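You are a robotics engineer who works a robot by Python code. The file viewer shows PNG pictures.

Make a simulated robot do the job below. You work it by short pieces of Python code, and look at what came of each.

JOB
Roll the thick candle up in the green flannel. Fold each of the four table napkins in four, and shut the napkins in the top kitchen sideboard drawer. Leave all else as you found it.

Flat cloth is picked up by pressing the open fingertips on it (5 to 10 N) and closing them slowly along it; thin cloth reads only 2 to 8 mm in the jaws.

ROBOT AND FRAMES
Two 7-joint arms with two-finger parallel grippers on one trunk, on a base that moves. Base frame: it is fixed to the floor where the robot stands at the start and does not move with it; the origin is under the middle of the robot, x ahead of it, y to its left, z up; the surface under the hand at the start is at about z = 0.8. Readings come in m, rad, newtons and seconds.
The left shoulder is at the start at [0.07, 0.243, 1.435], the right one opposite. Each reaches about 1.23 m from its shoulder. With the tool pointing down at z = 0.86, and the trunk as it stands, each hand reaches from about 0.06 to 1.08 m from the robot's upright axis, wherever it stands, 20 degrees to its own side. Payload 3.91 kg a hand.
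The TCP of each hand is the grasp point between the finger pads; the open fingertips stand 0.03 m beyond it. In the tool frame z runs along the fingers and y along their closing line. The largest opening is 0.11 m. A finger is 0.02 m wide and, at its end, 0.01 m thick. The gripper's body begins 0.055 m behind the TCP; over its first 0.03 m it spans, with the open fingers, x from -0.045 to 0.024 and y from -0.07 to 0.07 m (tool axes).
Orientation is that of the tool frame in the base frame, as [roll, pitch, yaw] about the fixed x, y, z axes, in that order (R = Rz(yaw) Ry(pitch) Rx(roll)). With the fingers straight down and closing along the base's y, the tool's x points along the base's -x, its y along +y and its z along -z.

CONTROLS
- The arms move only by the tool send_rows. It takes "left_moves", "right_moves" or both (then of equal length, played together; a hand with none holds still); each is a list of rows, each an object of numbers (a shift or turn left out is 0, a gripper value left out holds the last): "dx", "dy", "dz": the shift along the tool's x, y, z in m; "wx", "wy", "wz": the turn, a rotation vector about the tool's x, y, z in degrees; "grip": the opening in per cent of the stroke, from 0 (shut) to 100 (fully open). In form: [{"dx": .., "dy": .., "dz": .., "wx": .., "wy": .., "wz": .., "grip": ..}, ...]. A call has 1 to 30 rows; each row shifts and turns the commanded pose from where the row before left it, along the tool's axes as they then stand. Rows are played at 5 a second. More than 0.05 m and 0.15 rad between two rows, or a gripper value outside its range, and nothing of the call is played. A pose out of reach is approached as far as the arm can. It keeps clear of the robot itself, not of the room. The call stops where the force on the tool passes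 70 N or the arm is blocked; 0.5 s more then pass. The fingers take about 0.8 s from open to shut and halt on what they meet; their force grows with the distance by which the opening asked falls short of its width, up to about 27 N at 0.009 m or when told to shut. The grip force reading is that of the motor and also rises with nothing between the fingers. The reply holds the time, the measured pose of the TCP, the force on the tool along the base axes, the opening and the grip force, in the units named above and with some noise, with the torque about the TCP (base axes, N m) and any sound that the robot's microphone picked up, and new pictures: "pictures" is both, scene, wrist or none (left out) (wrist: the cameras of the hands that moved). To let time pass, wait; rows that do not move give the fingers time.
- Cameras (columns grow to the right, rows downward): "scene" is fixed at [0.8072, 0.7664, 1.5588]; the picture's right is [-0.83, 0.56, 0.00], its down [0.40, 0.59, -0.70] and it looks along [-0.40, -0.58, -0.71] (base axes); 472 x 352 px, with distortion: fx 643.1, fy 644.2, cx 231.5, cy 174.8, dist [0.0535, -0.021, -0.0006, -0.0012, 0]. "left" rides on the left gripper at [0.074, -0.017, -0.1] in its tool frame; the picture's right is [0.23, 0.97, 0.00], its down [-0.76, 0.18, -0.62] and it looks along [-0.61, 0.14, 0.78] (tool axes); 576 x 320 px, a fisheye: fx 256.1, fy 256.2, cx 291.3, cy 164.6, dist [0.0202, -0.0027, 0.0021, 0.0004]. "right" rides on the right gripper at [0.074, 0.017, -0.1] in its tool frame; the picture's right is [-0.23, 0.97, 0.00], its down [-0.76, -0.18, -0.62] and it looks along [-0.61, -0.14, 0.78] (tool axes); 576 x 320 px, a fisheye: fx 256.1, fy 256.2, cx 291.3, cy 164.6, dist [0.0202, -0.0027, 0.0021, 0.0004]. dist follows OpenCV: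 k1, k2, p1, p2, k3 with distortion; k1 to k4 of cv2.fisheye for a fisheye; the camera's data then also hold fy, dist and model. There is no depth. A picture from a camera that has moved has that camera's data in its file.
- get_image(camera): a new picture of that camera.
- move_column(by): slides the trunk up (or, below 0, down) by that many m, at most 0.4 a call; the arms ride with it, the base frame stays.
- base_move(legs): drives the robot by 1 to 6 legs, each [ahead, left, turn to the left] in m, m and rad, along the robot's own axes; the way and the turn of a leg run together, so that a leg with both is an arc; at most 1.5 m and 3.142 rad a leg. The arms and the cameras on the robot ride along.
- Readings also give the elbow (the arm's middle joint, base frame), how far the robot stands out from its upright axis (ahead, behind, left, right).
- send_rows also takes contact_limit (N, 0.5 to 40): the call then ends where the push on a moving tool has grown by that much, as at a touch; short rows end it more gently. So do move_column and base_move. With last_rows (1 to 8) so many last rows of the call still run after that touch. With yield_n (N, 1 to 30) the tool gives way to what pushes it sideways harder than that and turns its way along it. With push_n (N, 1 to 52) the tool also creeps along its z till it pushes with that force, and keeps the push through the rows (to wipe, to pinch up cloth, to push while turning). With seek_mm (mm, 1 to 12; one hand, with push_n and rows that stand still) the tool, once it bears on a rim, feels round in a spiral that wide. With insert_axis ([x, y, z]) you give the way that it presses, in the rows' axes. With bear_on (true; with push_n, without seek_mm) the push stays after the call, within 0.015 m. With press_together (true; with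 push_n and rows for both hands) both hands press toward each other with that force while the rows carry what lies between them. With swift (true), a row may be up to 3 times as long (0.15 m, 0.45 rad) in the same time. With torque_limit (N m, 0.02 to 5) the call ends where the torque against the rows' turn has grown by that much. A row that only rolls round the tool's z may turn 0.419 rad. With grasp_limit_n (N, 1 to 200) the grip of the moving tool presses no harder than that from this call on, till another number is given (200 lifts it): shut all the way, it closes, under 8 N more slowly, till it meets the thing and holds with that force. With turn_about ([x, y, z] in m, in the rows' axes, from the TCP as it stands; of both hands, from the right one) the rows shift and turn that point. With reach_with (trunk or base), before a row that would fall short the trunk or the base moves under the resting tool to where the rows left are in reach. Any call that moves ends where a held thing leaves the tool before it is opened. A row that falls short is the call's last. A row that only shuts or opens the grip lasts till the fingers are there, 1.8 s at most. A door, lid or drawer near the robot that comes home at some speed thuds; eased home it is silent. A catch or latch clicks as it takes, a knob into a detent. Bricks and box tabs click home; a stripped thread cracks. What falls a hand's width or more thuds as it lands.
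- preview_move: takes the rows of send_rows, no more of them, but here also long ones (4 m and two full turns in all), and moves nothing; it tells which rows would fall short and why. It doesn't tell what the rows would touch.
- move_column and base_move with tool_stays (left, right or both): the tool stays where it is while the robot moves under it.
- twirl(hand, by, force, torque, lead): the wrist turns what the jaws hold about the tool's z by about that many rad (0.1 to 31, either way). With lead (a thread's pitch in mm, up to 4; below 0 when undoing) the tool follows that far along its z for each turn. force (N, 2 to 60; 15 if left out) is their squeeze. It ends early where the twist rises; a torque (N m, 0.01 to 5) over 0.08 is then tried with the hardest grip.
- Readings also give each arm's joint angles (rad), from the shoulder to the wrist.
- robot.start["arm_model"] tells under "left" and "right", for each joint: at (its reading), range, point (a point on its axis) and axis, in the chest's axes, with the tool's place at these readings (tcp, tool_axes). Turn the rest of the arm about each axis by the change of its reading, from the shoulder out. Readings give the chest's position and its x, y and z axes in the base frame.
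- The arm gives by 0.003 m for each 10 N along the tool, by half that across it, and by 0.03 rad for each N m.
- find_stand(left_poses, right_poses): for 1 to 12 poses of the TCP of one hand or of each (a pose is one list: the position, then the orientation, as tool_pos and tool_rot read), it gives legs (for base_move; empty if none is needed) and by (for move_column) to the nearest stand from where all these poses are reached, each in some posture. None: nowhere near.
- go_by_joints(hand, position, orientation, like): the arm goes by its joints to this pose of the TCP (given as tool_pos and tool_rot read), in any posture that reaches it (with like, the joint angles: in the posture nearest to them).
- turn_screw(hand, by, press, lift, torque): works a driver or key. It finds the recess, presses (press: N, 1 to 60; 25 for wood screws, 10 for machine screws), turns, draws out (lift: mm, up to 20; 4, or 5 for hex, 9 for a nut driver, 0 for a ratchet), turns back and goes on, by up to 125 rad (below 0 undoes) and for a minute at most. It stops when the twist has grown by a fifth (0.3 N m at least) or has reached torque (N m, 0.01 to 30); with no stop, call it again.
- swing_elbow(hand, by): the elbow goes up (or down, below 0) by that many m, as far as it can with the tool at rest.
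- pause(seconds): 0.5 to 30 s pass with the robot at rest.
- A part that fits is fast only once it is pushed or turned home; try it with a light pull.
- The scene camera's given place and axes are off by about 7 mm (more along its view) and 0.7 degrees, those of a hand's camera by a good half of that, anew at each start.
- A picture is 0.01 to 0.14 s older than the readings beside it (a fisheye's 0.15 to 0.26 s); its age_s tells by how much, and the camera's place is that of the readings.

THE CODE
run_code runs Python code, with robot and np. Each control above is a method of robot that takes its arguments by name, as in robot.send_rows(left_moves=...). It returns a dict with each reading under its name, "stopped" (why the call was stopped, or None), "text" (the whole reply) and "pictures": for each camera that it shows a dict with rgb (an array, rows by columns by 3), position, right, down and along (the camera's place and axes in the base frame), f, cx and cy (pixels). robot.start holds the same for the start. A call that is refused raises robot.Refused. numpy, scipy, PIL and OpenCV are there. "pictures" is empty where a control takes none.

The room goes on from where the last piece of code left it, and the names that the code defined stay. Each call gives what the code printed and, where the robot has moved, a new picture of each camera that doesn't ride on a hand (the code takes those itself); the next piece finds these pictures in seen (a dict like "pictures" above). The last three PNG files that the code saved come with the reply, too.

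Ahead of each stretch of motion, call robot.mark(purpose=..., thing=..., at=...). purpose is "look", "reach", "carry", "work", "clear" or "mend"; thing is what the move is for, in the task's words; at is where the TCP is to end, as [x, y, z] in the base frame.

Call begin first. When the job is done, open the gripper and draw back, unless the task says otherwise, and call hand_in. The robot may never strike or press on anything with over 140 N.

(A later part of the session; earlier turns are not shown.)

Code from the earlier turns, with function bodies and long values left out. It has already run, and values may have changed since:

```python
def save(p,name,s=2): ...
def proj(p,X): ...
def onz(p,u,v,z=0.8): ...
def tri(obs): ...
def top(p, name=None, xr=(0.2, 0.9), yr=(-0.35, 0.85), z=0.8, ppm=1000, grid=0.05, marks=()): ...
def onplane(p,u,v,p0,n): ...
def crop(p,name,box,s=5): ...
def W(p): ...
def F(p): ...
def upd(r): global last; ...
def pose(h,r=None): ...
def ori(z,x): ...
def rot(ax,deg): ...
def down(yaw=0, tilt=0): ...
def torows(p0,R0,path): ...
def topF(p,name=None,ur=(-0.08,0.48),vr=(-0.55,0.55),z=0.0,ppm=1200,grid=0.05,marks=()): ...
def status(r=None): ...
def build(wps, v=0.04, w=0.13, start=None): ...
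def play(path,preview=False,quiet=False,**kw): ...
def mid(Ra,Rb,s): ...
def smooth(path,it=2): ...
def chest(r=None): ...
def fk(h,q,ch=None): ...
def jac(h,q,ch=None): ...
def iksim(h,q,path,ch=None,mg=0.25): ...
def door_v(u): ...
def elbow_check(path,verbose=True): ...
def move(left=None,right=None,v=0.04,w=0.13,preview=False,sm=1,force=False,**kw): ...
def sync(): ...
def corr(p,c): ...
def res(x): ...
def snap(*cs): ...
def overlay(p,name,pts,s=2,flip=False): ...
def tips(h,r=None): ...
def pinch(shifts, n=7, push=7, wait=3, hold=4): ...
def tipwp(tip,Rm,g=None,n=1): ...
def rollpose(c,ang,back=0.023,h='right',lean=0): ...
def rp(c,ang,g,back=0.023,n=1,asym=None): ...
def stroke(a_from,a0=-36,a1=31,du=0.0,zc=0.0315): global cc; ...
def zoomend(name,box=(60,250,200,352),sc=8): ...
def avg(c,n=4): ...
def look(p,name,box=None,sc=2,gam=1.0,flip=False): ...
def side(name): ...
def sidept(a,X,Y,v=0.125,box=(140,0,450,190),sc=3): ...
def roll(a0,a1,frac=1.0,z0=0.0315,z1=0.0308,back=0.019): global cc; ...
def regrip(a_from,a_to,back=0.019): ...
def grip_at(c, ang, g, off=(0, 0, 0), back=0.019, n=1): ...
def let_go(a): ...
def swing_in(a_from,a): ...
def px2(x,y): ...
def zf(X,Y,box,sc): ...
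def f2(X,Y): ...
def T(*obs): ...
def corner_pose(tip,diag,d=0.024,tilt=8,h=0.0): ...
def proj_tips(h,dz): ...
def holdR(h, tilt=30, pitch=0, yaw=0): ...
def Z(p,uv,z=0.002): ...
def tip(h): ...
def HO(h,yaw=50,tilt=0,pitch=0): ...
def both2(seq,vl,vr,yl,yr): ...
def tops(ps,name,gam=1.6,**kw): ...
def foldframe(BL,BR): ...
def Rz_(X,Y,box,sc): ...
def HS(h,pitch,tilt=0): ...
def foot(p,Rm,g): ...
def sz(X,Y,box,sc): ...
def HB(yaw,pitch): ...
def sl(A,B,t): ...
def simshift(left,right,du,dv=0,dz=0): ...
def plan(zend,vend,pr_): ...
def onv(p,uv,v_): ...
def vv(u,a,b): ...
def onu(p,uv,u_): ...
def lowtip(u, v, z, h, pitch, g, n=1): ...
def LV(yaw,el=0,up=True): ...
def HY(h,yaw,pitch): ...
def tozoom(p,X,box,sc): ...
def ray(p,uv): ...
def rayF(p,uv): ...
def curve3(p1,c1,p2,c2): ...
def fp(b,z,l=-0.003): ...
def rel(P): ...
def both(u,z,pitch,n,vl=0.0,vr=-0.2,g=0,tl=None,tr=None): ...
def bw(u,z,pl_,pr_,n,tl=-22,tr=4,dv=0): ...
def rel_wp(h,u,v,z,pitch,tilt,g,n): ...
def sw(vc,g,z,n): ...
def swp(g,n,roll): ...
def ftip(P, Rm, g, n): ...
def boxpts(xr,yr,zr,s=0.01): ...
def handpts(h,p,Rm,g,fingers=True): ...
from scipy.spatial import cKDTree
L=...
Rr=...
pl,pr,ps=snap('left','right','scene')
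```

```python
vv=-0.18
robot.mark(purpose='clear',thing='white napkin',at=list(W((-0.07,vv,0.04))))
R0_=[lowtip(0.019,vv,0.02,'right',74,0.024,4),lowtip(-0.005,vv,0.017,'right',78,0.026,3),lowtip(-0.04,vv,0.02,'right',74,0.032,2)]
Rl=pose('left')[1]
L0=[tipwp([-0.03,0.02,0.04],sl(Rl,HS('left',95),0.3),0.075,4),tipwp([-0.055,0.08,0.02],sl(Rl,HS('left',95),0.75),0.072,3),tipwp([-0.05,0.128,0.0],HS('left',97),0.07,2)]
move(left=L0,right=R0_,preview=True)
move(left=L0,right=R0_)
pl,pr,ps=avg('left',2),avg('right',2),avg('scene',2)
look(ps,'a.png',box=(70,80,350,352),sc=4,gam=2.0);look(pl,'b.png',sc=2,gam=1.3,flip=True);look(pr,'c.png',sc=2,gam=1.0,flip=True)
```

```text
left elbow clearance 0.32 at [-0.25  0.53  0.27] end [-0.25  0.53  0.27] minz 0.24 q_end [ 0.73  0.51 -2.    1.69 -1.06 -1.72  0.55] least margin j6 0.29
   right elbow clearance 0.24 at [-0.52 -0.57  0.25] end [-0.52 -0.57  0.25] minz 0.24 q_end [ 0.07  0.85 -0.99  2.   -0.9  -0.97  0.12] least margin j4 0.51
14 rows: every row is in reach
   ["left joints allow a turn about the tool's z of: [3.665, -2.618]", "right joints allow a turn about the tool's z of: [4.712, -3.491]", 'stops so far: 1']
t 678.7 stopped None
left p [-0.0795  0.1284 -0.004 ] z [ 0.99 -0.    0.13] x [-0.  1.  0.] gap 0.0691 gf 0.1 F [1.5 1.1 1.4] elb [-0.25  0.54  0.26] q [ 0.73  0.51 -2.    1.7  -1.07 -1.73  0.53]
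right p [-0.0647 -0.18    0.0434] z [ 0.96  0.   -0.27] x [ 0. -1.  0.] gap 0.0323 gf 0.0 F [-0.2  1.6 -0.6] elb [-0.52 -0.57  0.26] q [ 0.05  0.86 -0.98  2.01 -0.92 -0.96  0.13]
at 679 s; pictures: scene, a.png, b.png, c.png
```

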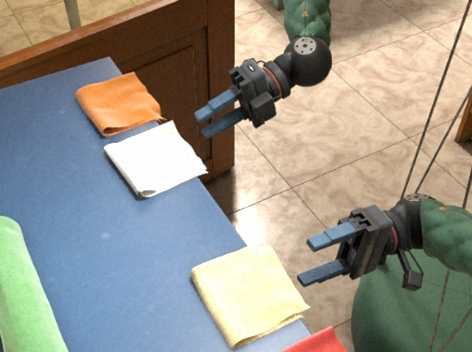

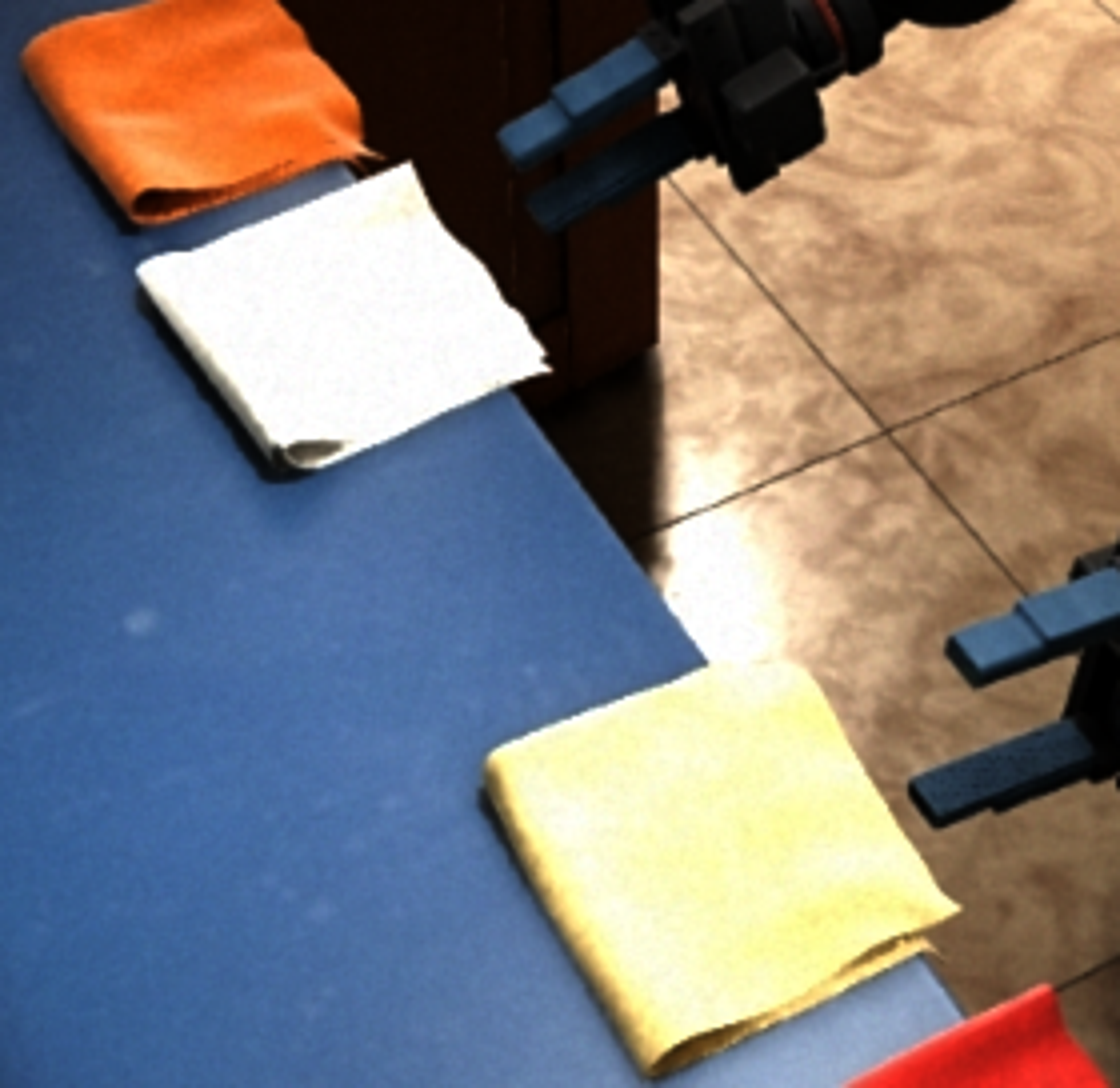

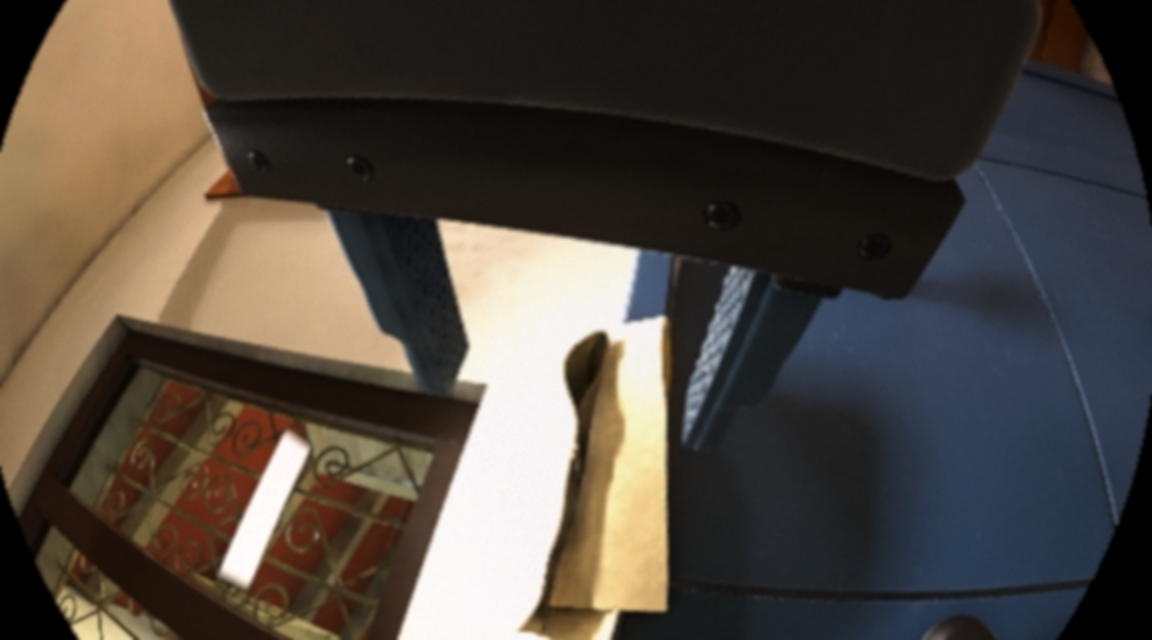

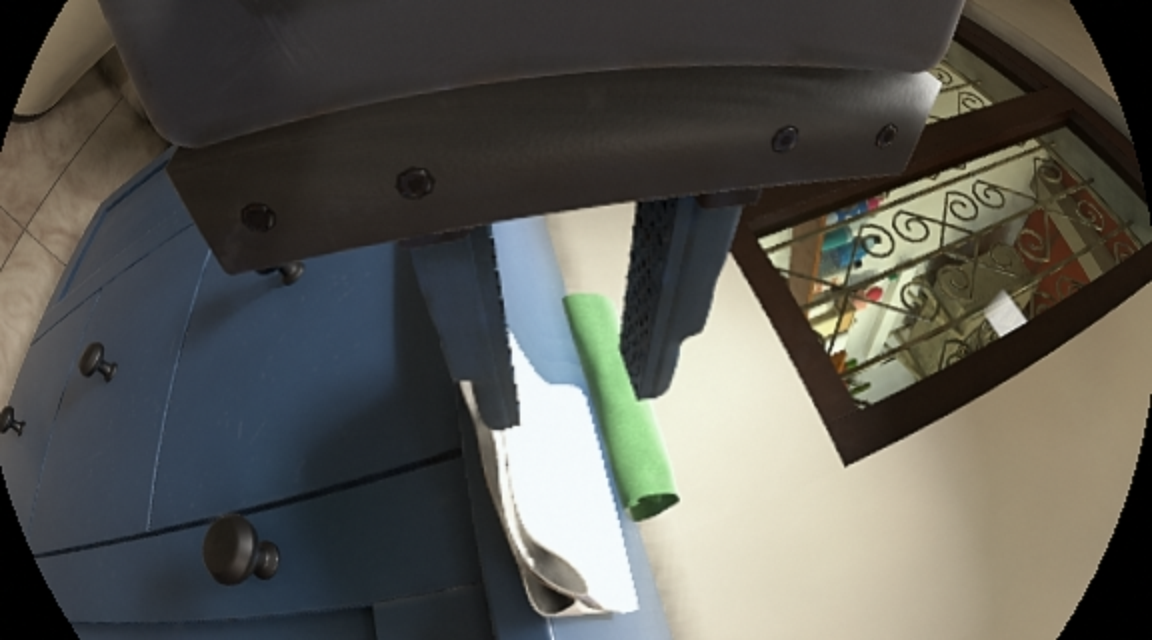

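```python
for X in [(667,610),(667,460),(667,316),(550,607),(615,615)]:
    print(X,[onu(pl,f2(*X),u_).round(3).tolist() for u_ in (-0.01,0.0)])
for X in [(578,450),(565,365),(520,628),(606,333)]:
    print(X,[onu(pl,f2(*X),u_).round(3).tolist() for u_ in (-0.02,-0.012)])
bs=(70,80,350,352)
T((pl,f2(520,628)),(ps,sz(960,910,bs,4)))
look(pl,'b.png',box=(220,0,330,175),sc=6,gam=1.0,flip=True);look(ps,'a.png',box=(240,235,330,335),sc=10,gam=1.5)
```

```text
(667, 610) [[-0.01, 0.177, -0.041], [0.0, 0.176, -0.042]]
(667, 460) [[-0.01, 0.124, -0.034], [0.0, 0.119, -0.033]]
(667, 316) [[-0.01, 0.058, -0.026], [0.0, 0.049, -0.026]]
(550, 607) [[-0.01, 0.182, -0.004], [0.0, 0.182, -0.002]]
(615, 615) [[-0.01, 0.181, -0.025], [0.0, 0.18, -0.025]]
(578, 450) [[-0.02, 0.129, -0.003], [-0.012, 0.125, -0.001]]
(565, 365) [[-0.02, 0.095, 0.01], [-0.012, 0.089, 0.012]]
(520, 628) [[-0.02, 0.192, 0.001], [-0.012, 0.192, 0.003]]
(606, 333) [[-0.02, 0.077, -0.003], [-0.012, 0.071, -0.002]]
[-0.0119  0.1921  0.0031] [[np.float64(-0.2), np.float64(-0.6)], [np.float64(-0.1), np.float64(-0.3)]]
at 679 s; pictures: b.png, a.png
```

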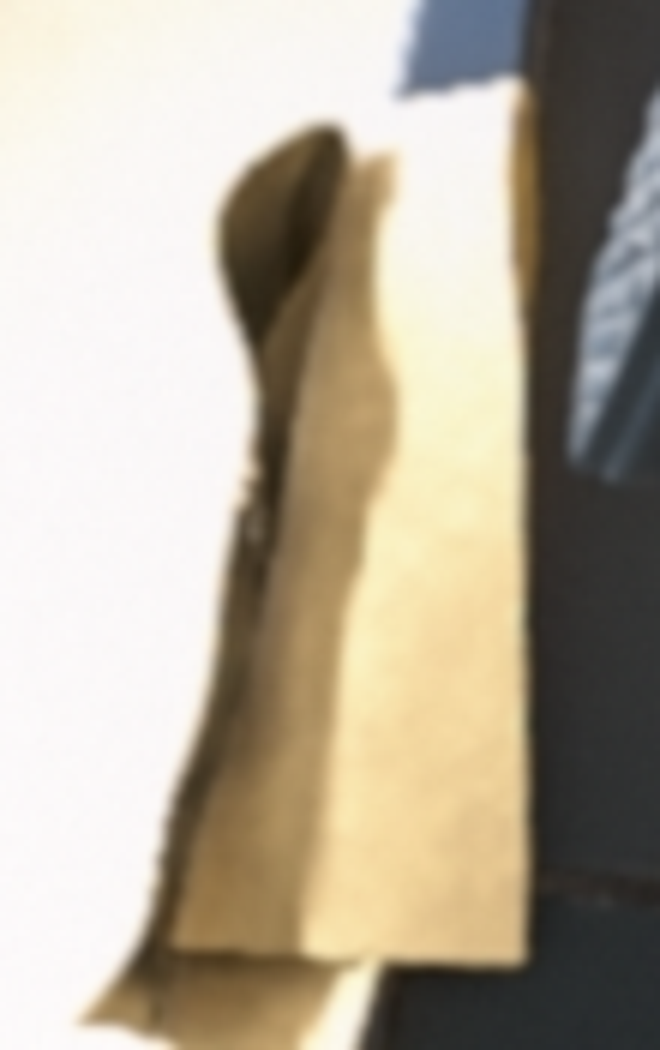

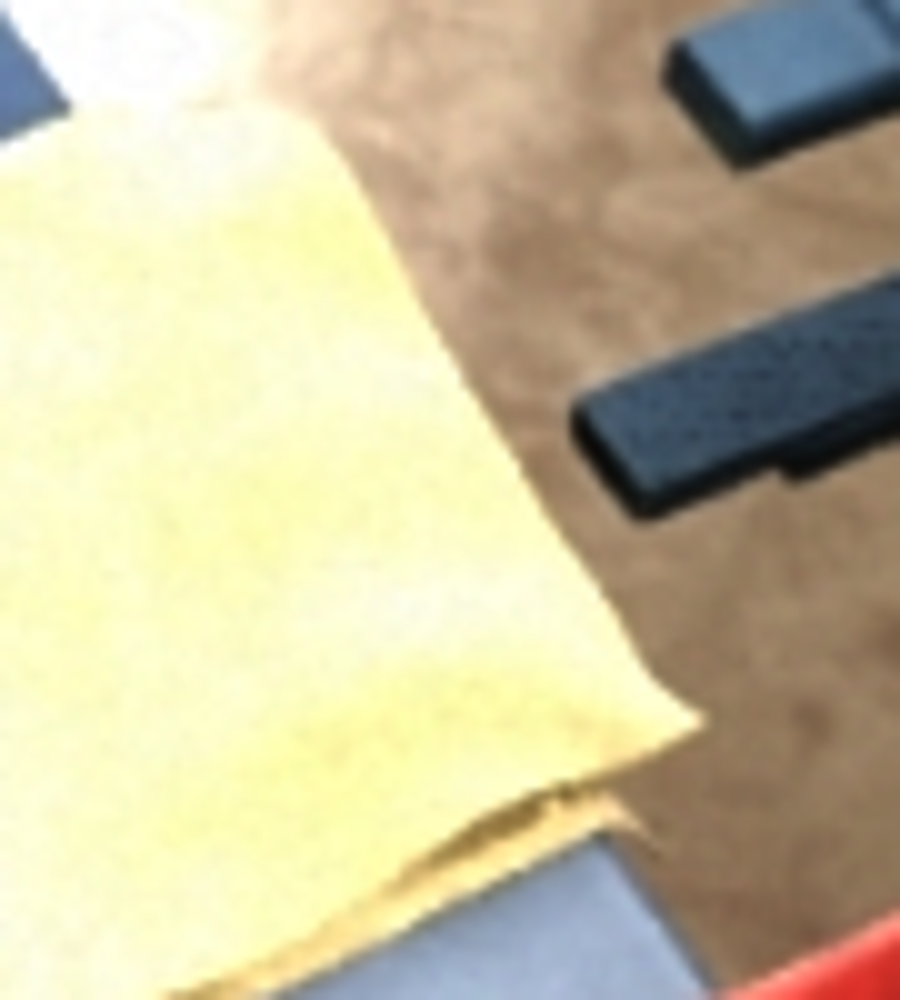

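```python
vb=0.127
L=[lowtip(-0.015,vb,-0.053,'left',108,0.075,3),lowtip(0.0125,vb,-0.045,'left',112,0.075,3)]
Rk=down(12,58)   # right hand, for the knob
Rr=[tipwp([-0.07,-0.15,0.0],sl(pose('right')[1],Rk,0.4),0.045,3),tipwp([-0.085,-0.12,-0.04],sl(pose('right')[1],Rk,0.8),0.06,3)]
move(left=L,preview=True)
robot.mark(purpose='reach',thing='beige napkin',at=list(W(L[-1][0])))
move(left=L)
pl,pr,ps=snap('left','right','scene')
look(ps,'a.png',box=(220,200,380,345),sc=6,gam=1.5);look(pl,'b.png',sc=2,gam=0.9,flip=True)
```

```text
left elbow clearance 0.33 at [-0.25  0.52  0.26] end [-0.25  0.5   0.24] minz 0.24 q_end [ 0.69  0.44 -1.94  1.44 -1.26 -1.76  0.65] least margin j6 0.25
6 rows: every row is in reach
   ["left joints allow a turn about the tool's z of: [3.665, -2.269]", 'stops so far: 1']
t 680.3 stopped None
left p [-0.0291  0.1265 -0.0214] z [0.93 0.   0.37] x [-0.    1.   -0.01] gap 0.0746 gf 0.0 F [1.9 1.3 1.6] elb [-0.26  0.51  0.23] q [ 0.67  0.45 -1.9   1.46 -1.29 -1.74  0.64]
right p [-0.0643 -0.1801  0.0434] z [ 0.96  0.   -0.27] x [ 0. -1.  0.] gap 0.0323 gf 0.2 F [-0.1  1.5 -0.6] elb [-0.52 -0.57  0.26] q [ 0.05  0.86 -0.98  2.01 -0.92 -0.96  0.13]
at 680 s; pictures: scene, a.png, b.png
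```

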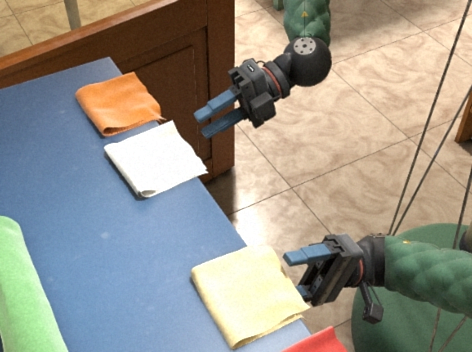

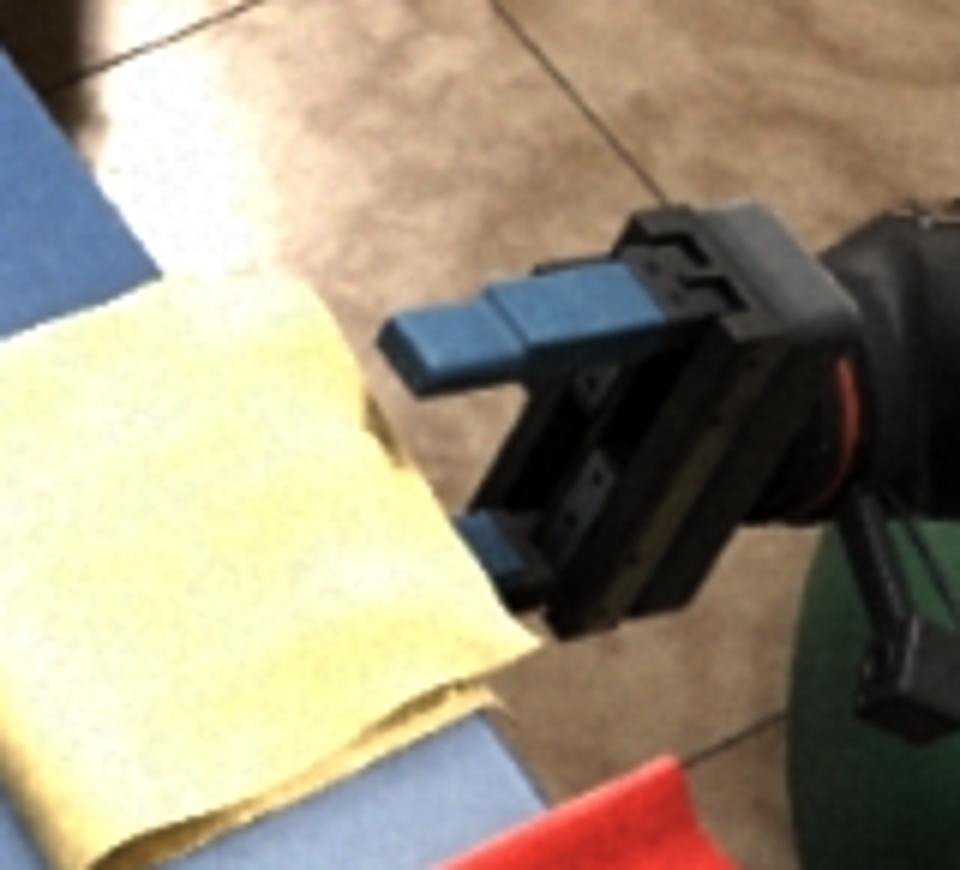

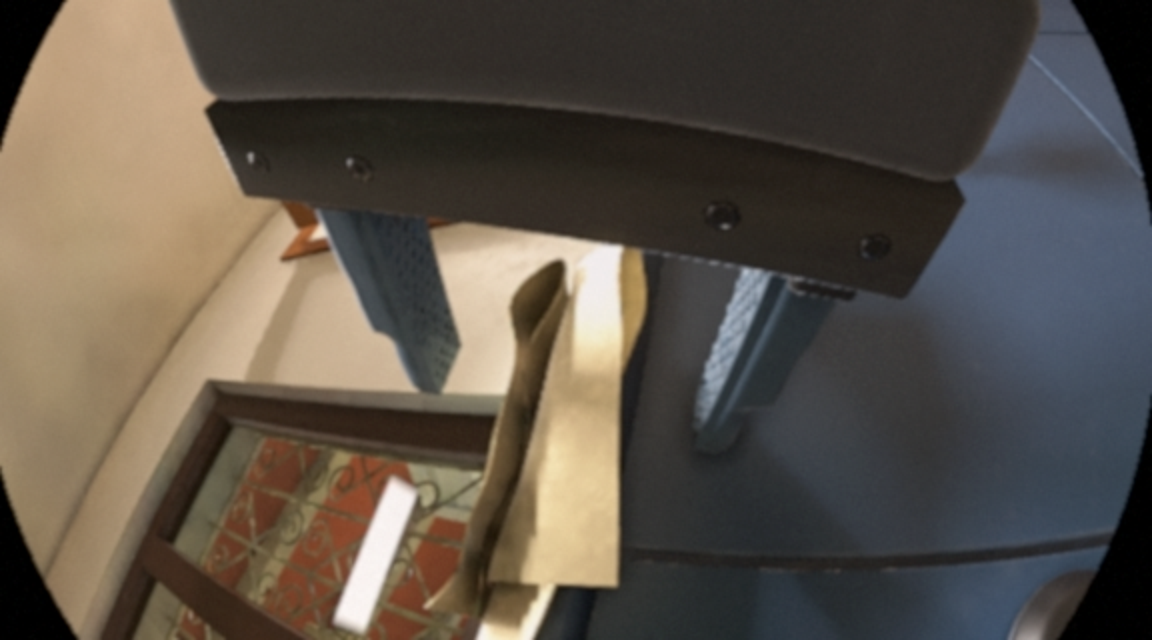

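```python
move(left=[lowtip(0.011,vb,-0.03,'left',112,0.06,3),lowtip(0.0045,vb,-0.018,'left',108,0.044,3),lowtip(0.005,vb,-0.006,'left',97,0.025,3),lowtip(0.0065,vb,-0.001,'left',90,0.012,2)],sm=0)
pl,ps=snap('left','scene')
look(ps,'a.png',box=(220,200,380,345),sc=6,gam=1.5);look(pl,'b.png',sc=2,gam=0.9,flip=True)
```

```text
off left [ 0.0001  0.0008 -0.013 ] 0.05
   ["left joints allow a turn about the tool's z of: [3.84, -2.618]", 'stops so far: 1']
t 683.5 stopped None
left p [-0.0234  0.1278 -0.008 ] z [ 1.   -0.   -0.05] x [0. 1. 0.] gap 0.0249 gf 24.6 F [ 10.2  -4.1 -47.9] elb [-0.26  0.56  0.26] q [ 0.7   0.56 -1.85  1.72 -0.94 -1.51  0.48]
right p [-0.064  -0.18    0.0435] z [ 0.96  0.   -0.28] x [ 0. -1.  0.] gap 0.0323 gf 0.1 F [-0.3  1.5 -0.8] elb [-0.52 -0.57  0.26] q [ 0.05  0.86 -0.98  2.02 -0.92 -0.97  0.13]
at 684 s; pictures: scene, a.png, b.png
```

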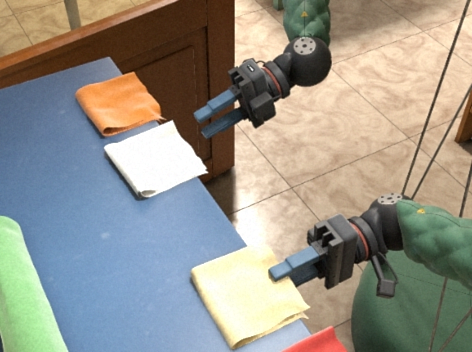

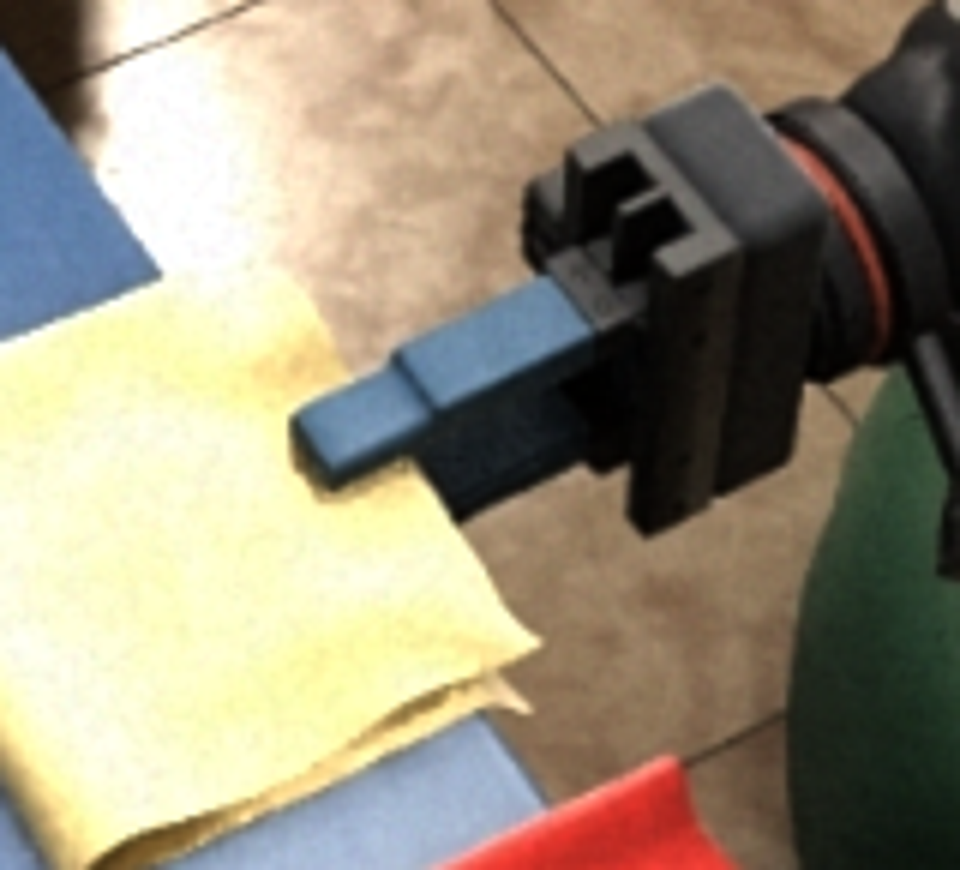

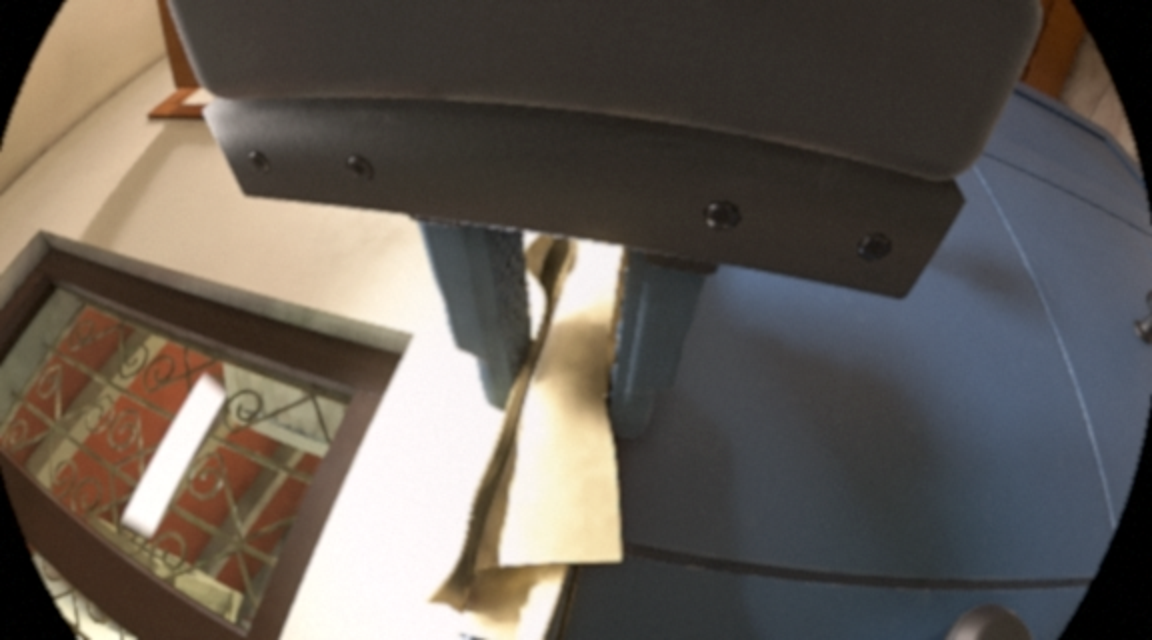

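```python
p_,Rm=pose('left')
robot.mark(purpose='mend',thing='beige napkin',at=list(W(p_+[-0.003,0,-0.003])))
move(left=[(p_+[0,0,-0.004],Rm,0.038,1),(p_+[-0.001,0,-0.008],Rm,0.046,1),(p_+[-0.002,0,-0.009],Rm,0.046,2)],sm=0)
print(np.array(tips('left')).round(4))
pl,ps=snap('left','scene')
look(ps,'a.png',box=(180,200,380,345),sc=6,gam=1.5);look(pl,'b.png',sc=2,gam=0.9,flip=True)
```

```text
off left [-0.0003 -0.0007  0.0126] 0.051
   ["left joints allow a turn about the tool's z of: [3.84, -2.618]", 'stops so far: 1']
t 684.7 stopped None
left p [-0.0257  0.1271 -0.0044] z [ 1.  0. -0.] x [-0.  1.  0.] gap 0.0458 gf 0.0 F [1.4 0.8 1.3] elb [-0.26  0.55  0.26] q [ 0.71  0.54 -1.86  1.7  -0.97 -1.54  0.49]
right p [-0.0647 -0.1799  0.0431] z [ 0.96  0.   -0.27] x [ 0. -1.  0.] gap 0.0323 gf 0.1 F [-0.1  1.7 -0.9] elb [-0.52 -0.57  0.26] q [ 0.05  0.86 -0.98  2.01 -0.92 -0.96  0.13]
[[ 0.0043  0.1173 -0.0274]
 [ 0.0043  0.1174 -0.0374]
 [ 0.0042  0.1373 -0.0273]
 [ 0.0042  0.1374 -0.0373]
 [ 0.0043  0.1171  0.0184]
 [ 0.0043  0.1171  0.0284]
 [ 0.0043  0.1371  0.0185]
 [ 0.0043  0.1371  0.0285]]
at 685 s; pictures: scene, a.png, b.png
```

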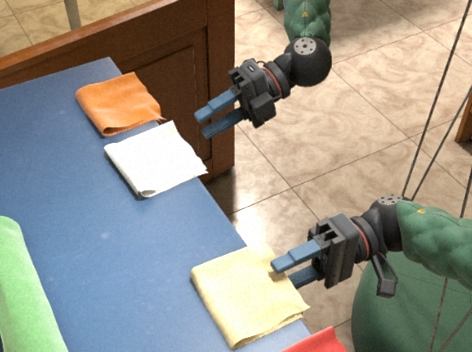

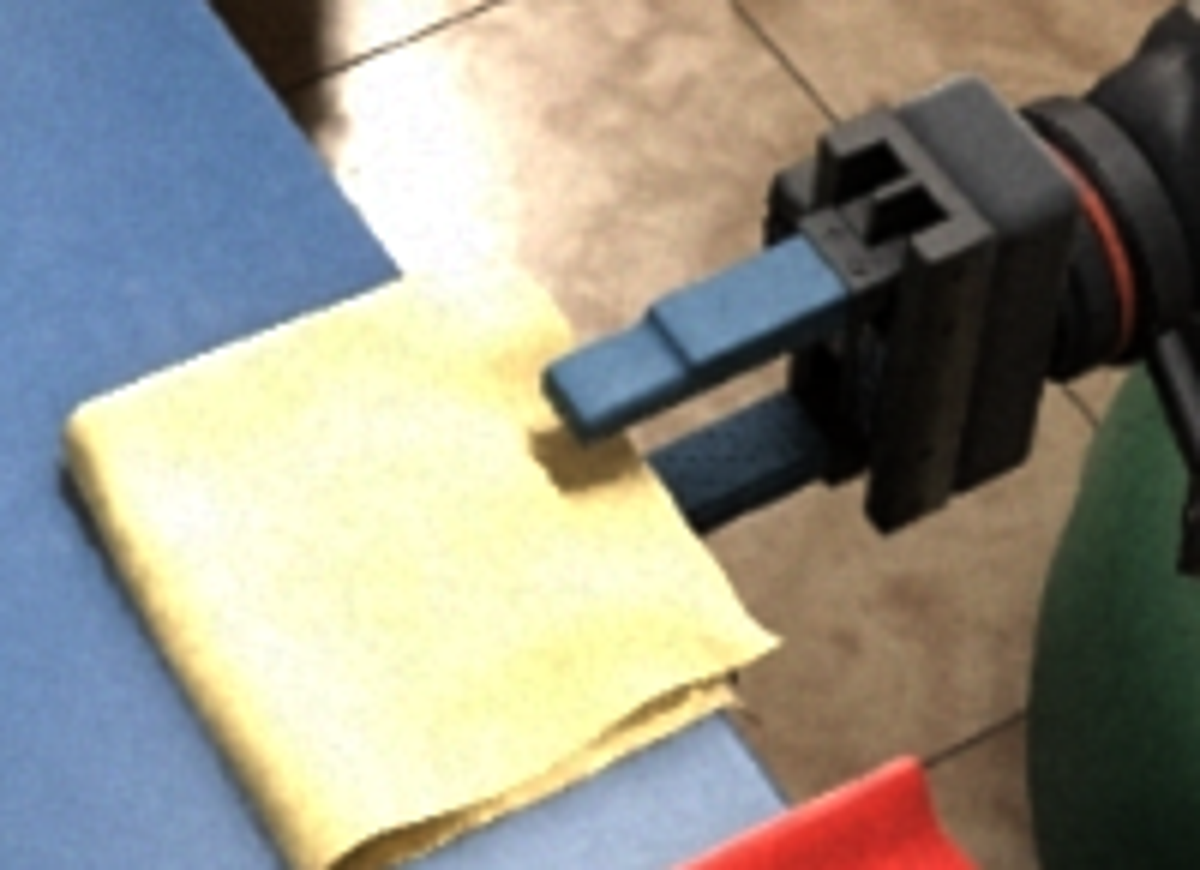

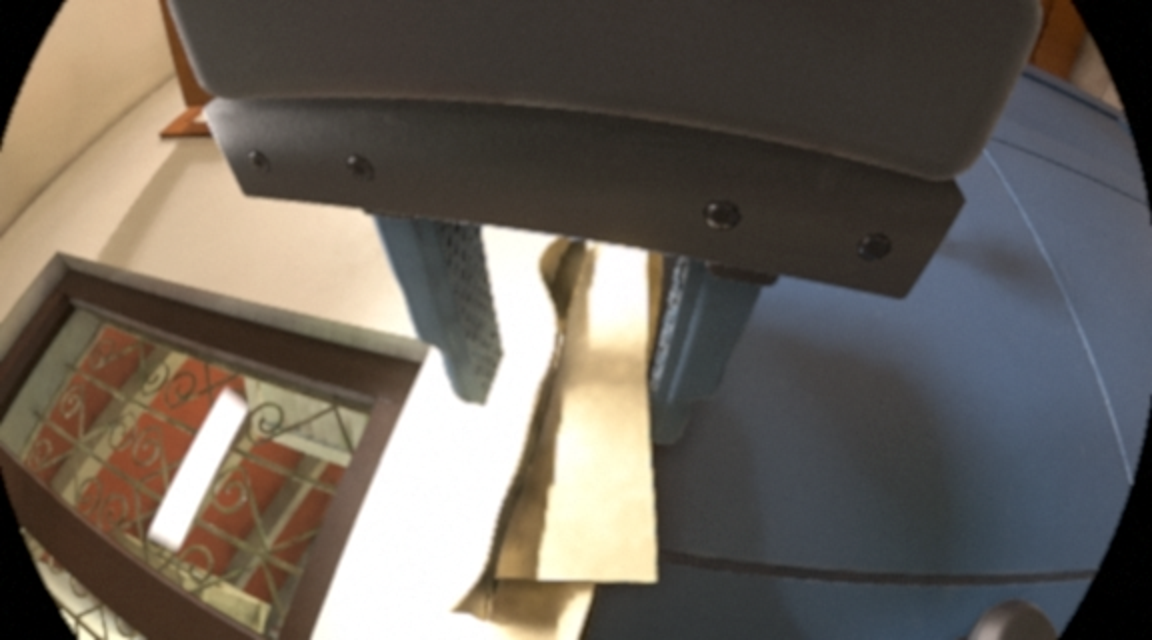

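```python
ps=avg('scene',4)
im=topF(ps,None,ur=(-0.03,0.05),vr=(-0.52,0.3),ppm=2000,z=0.0).astype(float)
for v0 in (-0.48,-0.44,-0.08,-0.04,0.0,0.04,0.21):
    c=int((0.3-v0)*2000);col=im[:,c-6:c+6].mean(1);b=col[:,2]-col[:,0]
    hi=b[10:40].mean();lo=b[-40:-10].mean();i=np.argmax(b<(hi+lo)/2);print(v0,round(0.05-(i+.0)/2000,4),hi.round(),lo.round())
topF(ps,'a.png',ur=(-0.04,0.15),vr=(-0.52,0.3),ppm=1600)
```

```text
-0.48 0.014 25.0 -53.0
-0.44 0.0135 26.0 -45.0
-0.08 0.01 59.0 -28.0
-0.04 0.0095 65.0 -33.0
0.0 0.0105 65.0 -0.0
0.04 0.01 60.0 -2.0
0.21 0.0075 32.0 -47.0
at 685 s; pictures: a.png
```

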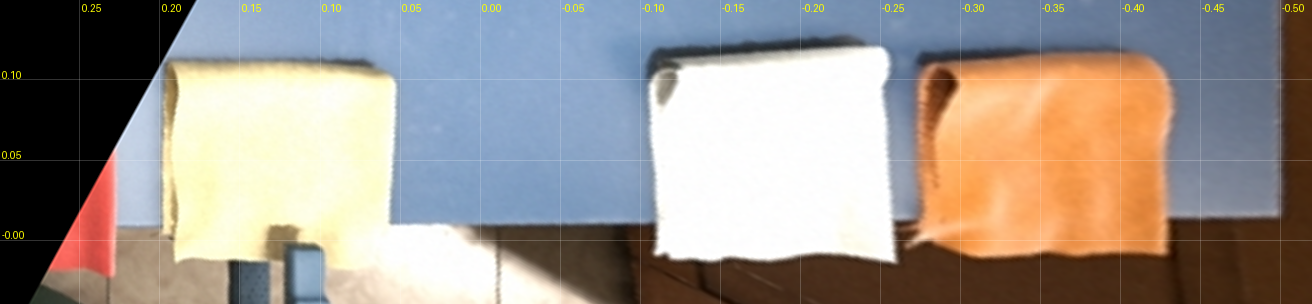

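```python
robot.mark(purpose='reach',thing='beige napkin',at=list(W((-0.027,vb,0.0))))
move(left=[lowtip(0.0005,vb,-0.024,'left',96,0.044,2),lowtip(0.0,vb,-0.011,'left',97,0.03,3),lowtip(0.001,vb,-0.002,'left',92,0.014,3)],sm=0,contact_limit=10)
pl,ps=snap('left','scene')
look(ps,'a.png',box=(180,200,380,345),sc=6,gam=1.5);look(pl,'b.png',sc=2,gam=0.9,flip=True)
```

```text
["left joints allow a turn about the tool's z of: [3.84, -2.618]", 'stops so far: 1']
t 686.7 stopped None
left p [-0.0292  0.1269  0.0044] z [ 1.   -0.    0.03] x [0. 1. 0.] gap 0.0141 gf 0.2 F [1.5 0.9 1.3] elb [-0.26  0.56  0.26] q [ 0.7   0.55 -1.86  1.71 -1.01 -1.55  0.49]
right p [-0.0646 -0.18    0.0433] z [ 0.96  0.   -0.27] x [ 0. -1.  0.] gap 0.0323 gf 0.1 F [-0.1  1.7 -1. ] elb [-0.52 -0.57  0.26] q [ 0.05  0.86 -0.98  2.01 -0.92 -0.96  0.13]
at 687 s; pictures: scene, a.png, b.png
```

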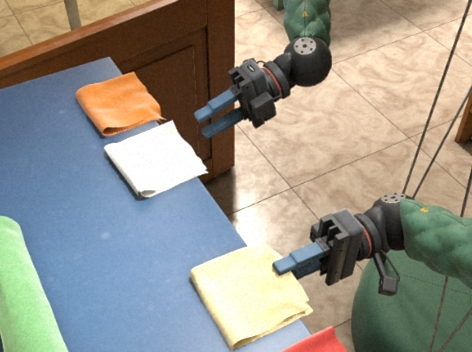

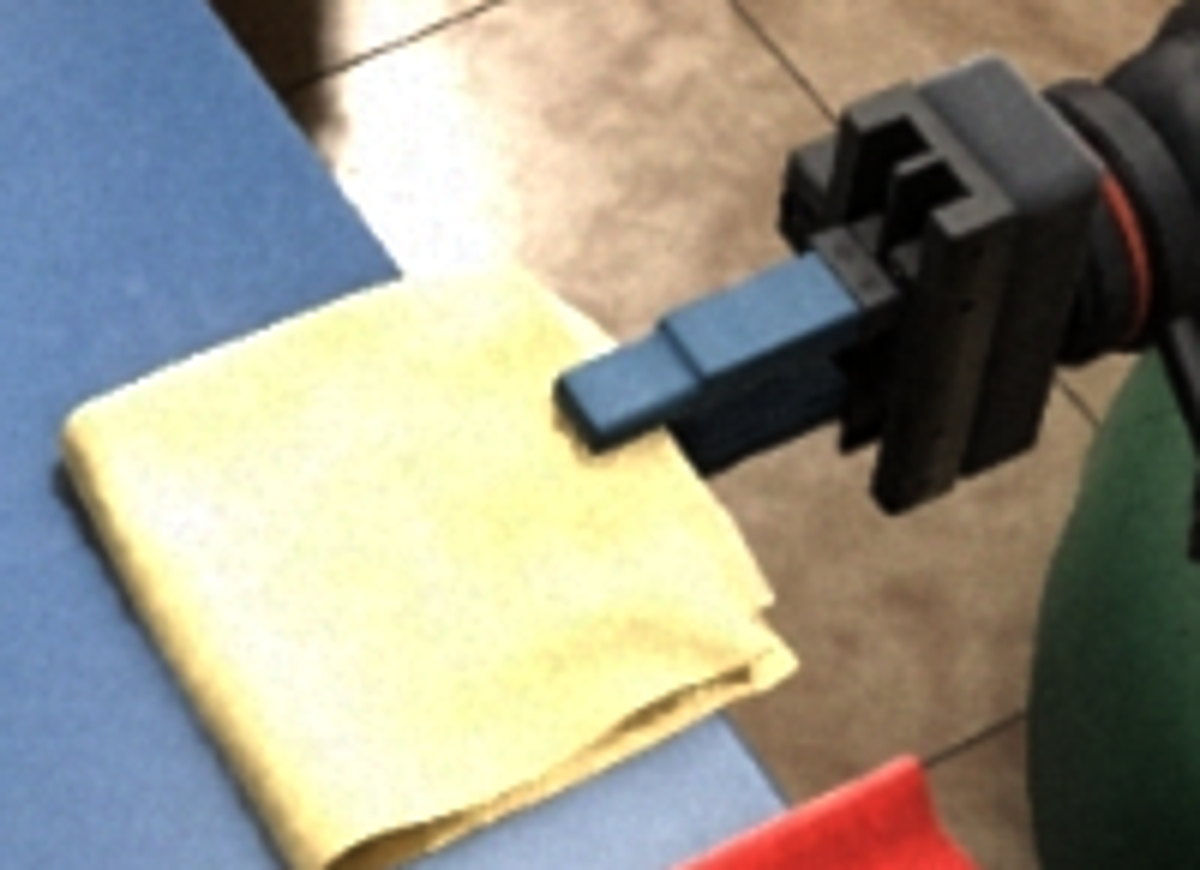

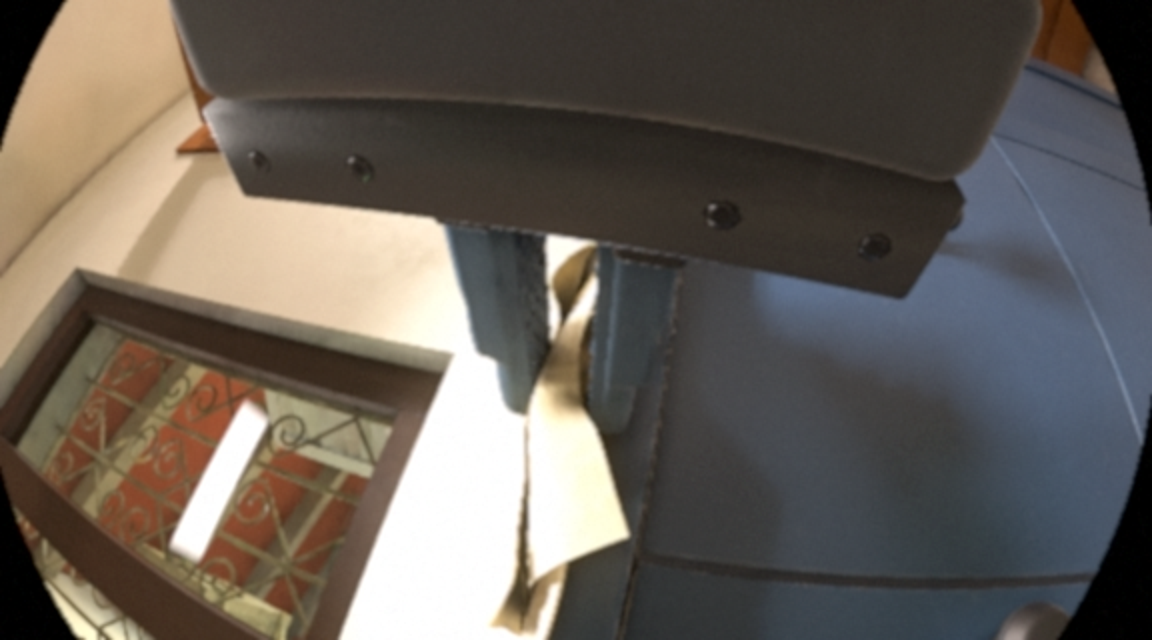

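```python
move(left=[lowtip(0.001,vb,0.0,'left',89,0.008,3),lowtip(0.002,vb,0.002,'left',87,0.0,1),lowtip(0.002,vb,0.002,'left',87,0.0,3)],sm=0)
robot.mark(purpose='carry',thing='beige napkin',at=list(W((0.06,0.17,0.23))))
move(left=[tipwp([0.008,vb,0.035],HS('left',74),None,3)])
pl,ps=snap('left','scene')
look(ps,'a.png',box=(180,200,380,345),sc=6,gam=1.5);look(pl,'b.png',sc=2,gam=0.8,flip=True)
```

```text
["left joints allow a turn about the tool's z of: [3.84, -2.793]", 'stops so far: 1']
t 688.2 stopped None
left p [-0.0277  0.1263  0.0033] z [ 1.    0.   -0.05] x [-0.  1. -0.] gap 0.0035 gf 9.7 F [1.4 0.9 1.1] elb [-0.26  0.56  0.27] q [ 0.71  0.56 -1.85  1.74 -0.93 -1.52  0.47]
right p [-0.0646 -0.18    0.0434] z [ 0.96  0.   -0.27] x [ 0. -1.  0.] gap 0.0323 gf 0.1 F [-0.1  1.7 -0.9] elb [-0.52 -0.57  0.26] q [ 0.05  0.86 -0.98  2.01 -0.92 -0.96  0.13]
   ["left joints allow a turn about the tool's z of: [3.84, -3.84]", 'stops so far: 1']
t 689.2 stopped None
left p [-0.0207  0.1274  0.0439] z [ 0.96  0.   -0.27] x [-0.  1. -0.] gap 0.0035 gf 9.3 F [1.3 0.6 0.4] elb [-0.25  0.59  0.3 ] q [ 0.76  0.62 -1.8   1.9  -0.66 -1.45  0.33]
right p [-0.0645 -0.18    0.0434] z [ 0.96  0.   -0.27] x [ 0. -1.  0.] gap 0.0323 gf 0.1 F [-0.1  1.5 -1. ] elb [-0.52 -0.57  0.26] q [ 0.05  0.86 -0.98  2.01 -0.92 -0.96  0.13]
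at 689 s; pictures: scene, a.png, b.png
```

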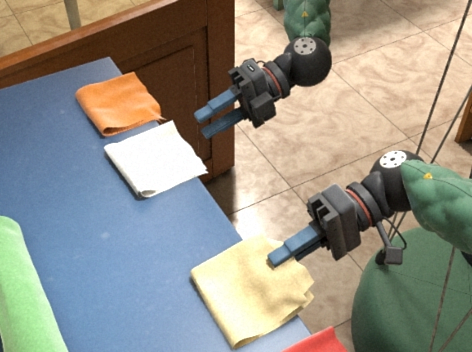

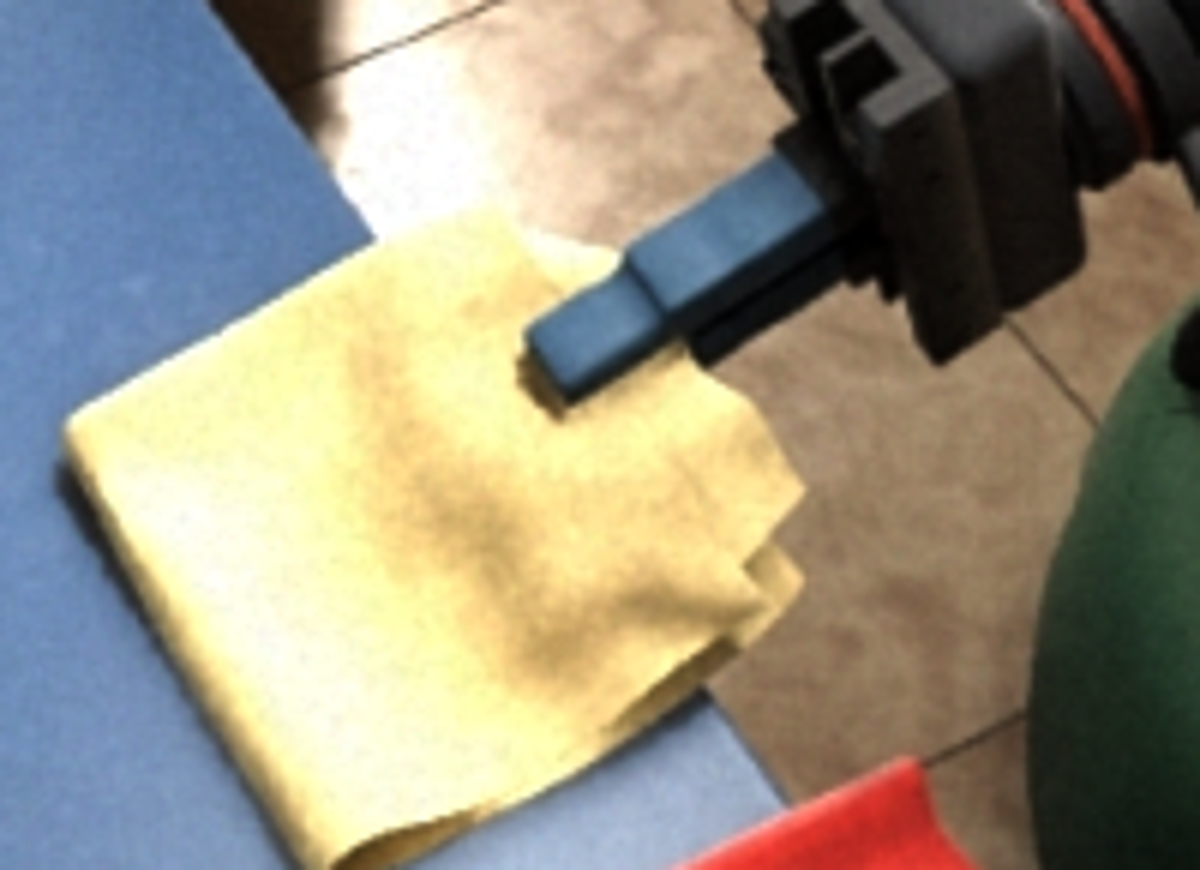

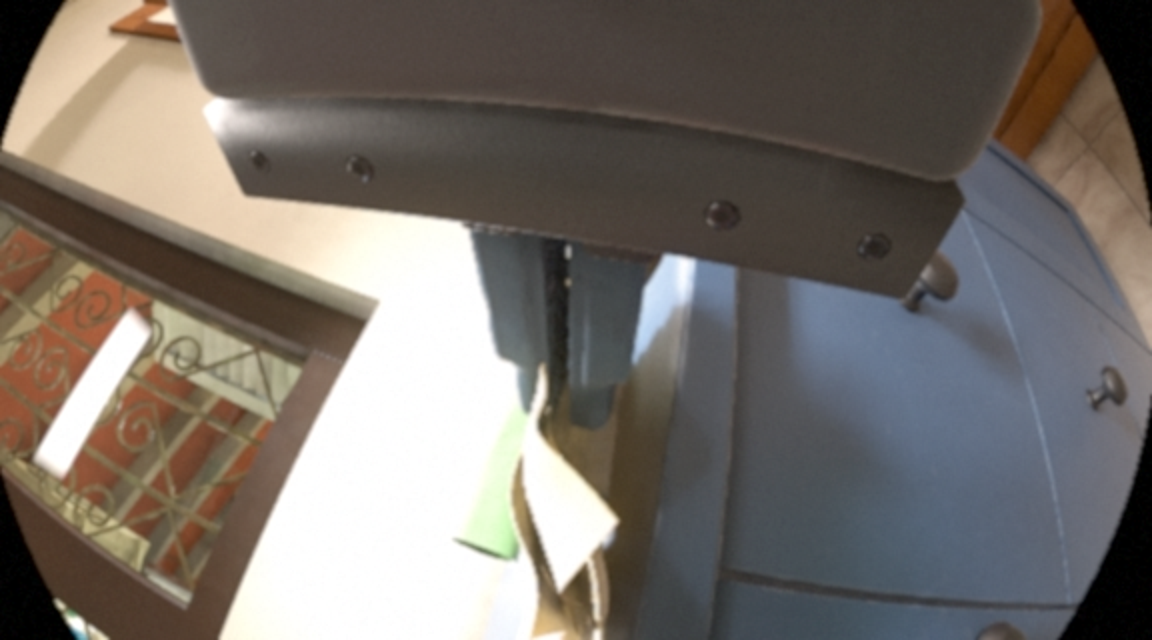

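```python
R0=pose('right')[1];Rk=down(6,56);K=np.array([-0.006,0.004,-0.137])
L=[tipwp([0.022,vb,0.058],HS('left',58),None,4),tipwp([0.03,vb,0.066],HS('left",50)'[:4],50),None,4)]
Rr=[tipwp([-0.07,-0.13,-0.01],sl(R0,Rk,0.4),0.045,4),tipwp([-0.075,-0.05,-0.07],sl(R0,Rk,0.8),0.055,4),(K-0.085*Rk[:,2],Rk,0.06,4)]
move(left=L,right=Rr,preview=True)
move(right=Rr+[(K,Rk,0.06,3),(K+[-0.15,0,0],Rk,0.03,4),(K+[-0.31,0,0],Rk,0.03,4)],preview=True)
```

```text
left elbow clearance 0.25 at [-0.22  0.6   0.35] end [-0.22  0.6   0.35] minz 0.31 q_end [ 0.89  0.66 -1.7   1.99 -0.06 -1.33  0.12] least margin j4 0.52
   right elbow clearance 0.25 at [-0.53 -0.56  0.24] end [-0.59 -0.36  0.12] minz 0.12 q_end [-0.1   0.37 -0.75  1.76 -0.64 -0.77  1.09] least margin j4 0.51
14 rows: every row is in reach
   right elbow clearance 0.25 at [-0.53 -0.56  0.24] end [-0.78 -0.36  0.17] minz 0.11 q_end [-0.48  0.37 -0.75  1.83 -1.12 -0.71  1.38] least margin j4 0.51
25 rows: every row is in reach
at 689 s; pictures: scene
```

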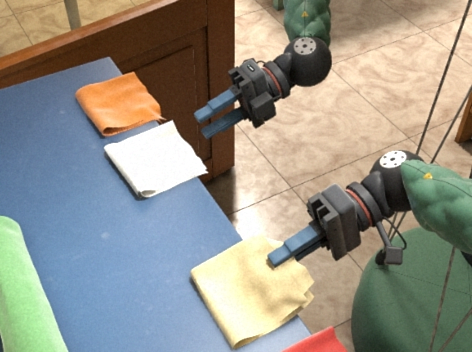

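```python
robot.mark(purpose='reach',thing='top drawer knob',at=list(W(K)))
pr0,=snap('right')
move(left=L,right=Rr)
pl,pr,ps=avg('left',2),avg('right',2),avg('scene',2)
look(pl,'b.png',sc=2,gam=0.8,flip=True);look(pr,'c.png',sc=2,gam=0.7,flip=True);look(ps,'a.png',box=(150,130,420,350),sc=4)
```

```text
["left joints allow a turn about the tool's z of: [3.84, -4.363]", "right joints allow a turn about the tool's z of: [1.571, -5.411]", 'stops so far: 1']
t 693.2 stopped None
left p [0.0069 0.1265 0.0848] z [ 0.77  0.   -0.64] x [-0.  1.  0.] gap 0.0033 gf 8.2 F [0.6 0.4 0.3] elb [-0.22  0.6   0.34] q [ 0.88  0.65 -1.69  2.01 -0.08 -1.36  0.11]
right p [-0.0752 -0.0037 -0.0898] z [ 0.82  0.08 -0.56] x [-0.56 -0.06 -0.83] gap 0.0583 gf 0.1 F [-0.4  0.8 -0.5] elb [-0.59 -0.36  0.12] q [-0.11  0.38 -0.75  1.78 -0.64 -0.78  1.09]
at 693 s; pictures: scene, b.png, c.png, a.png
```

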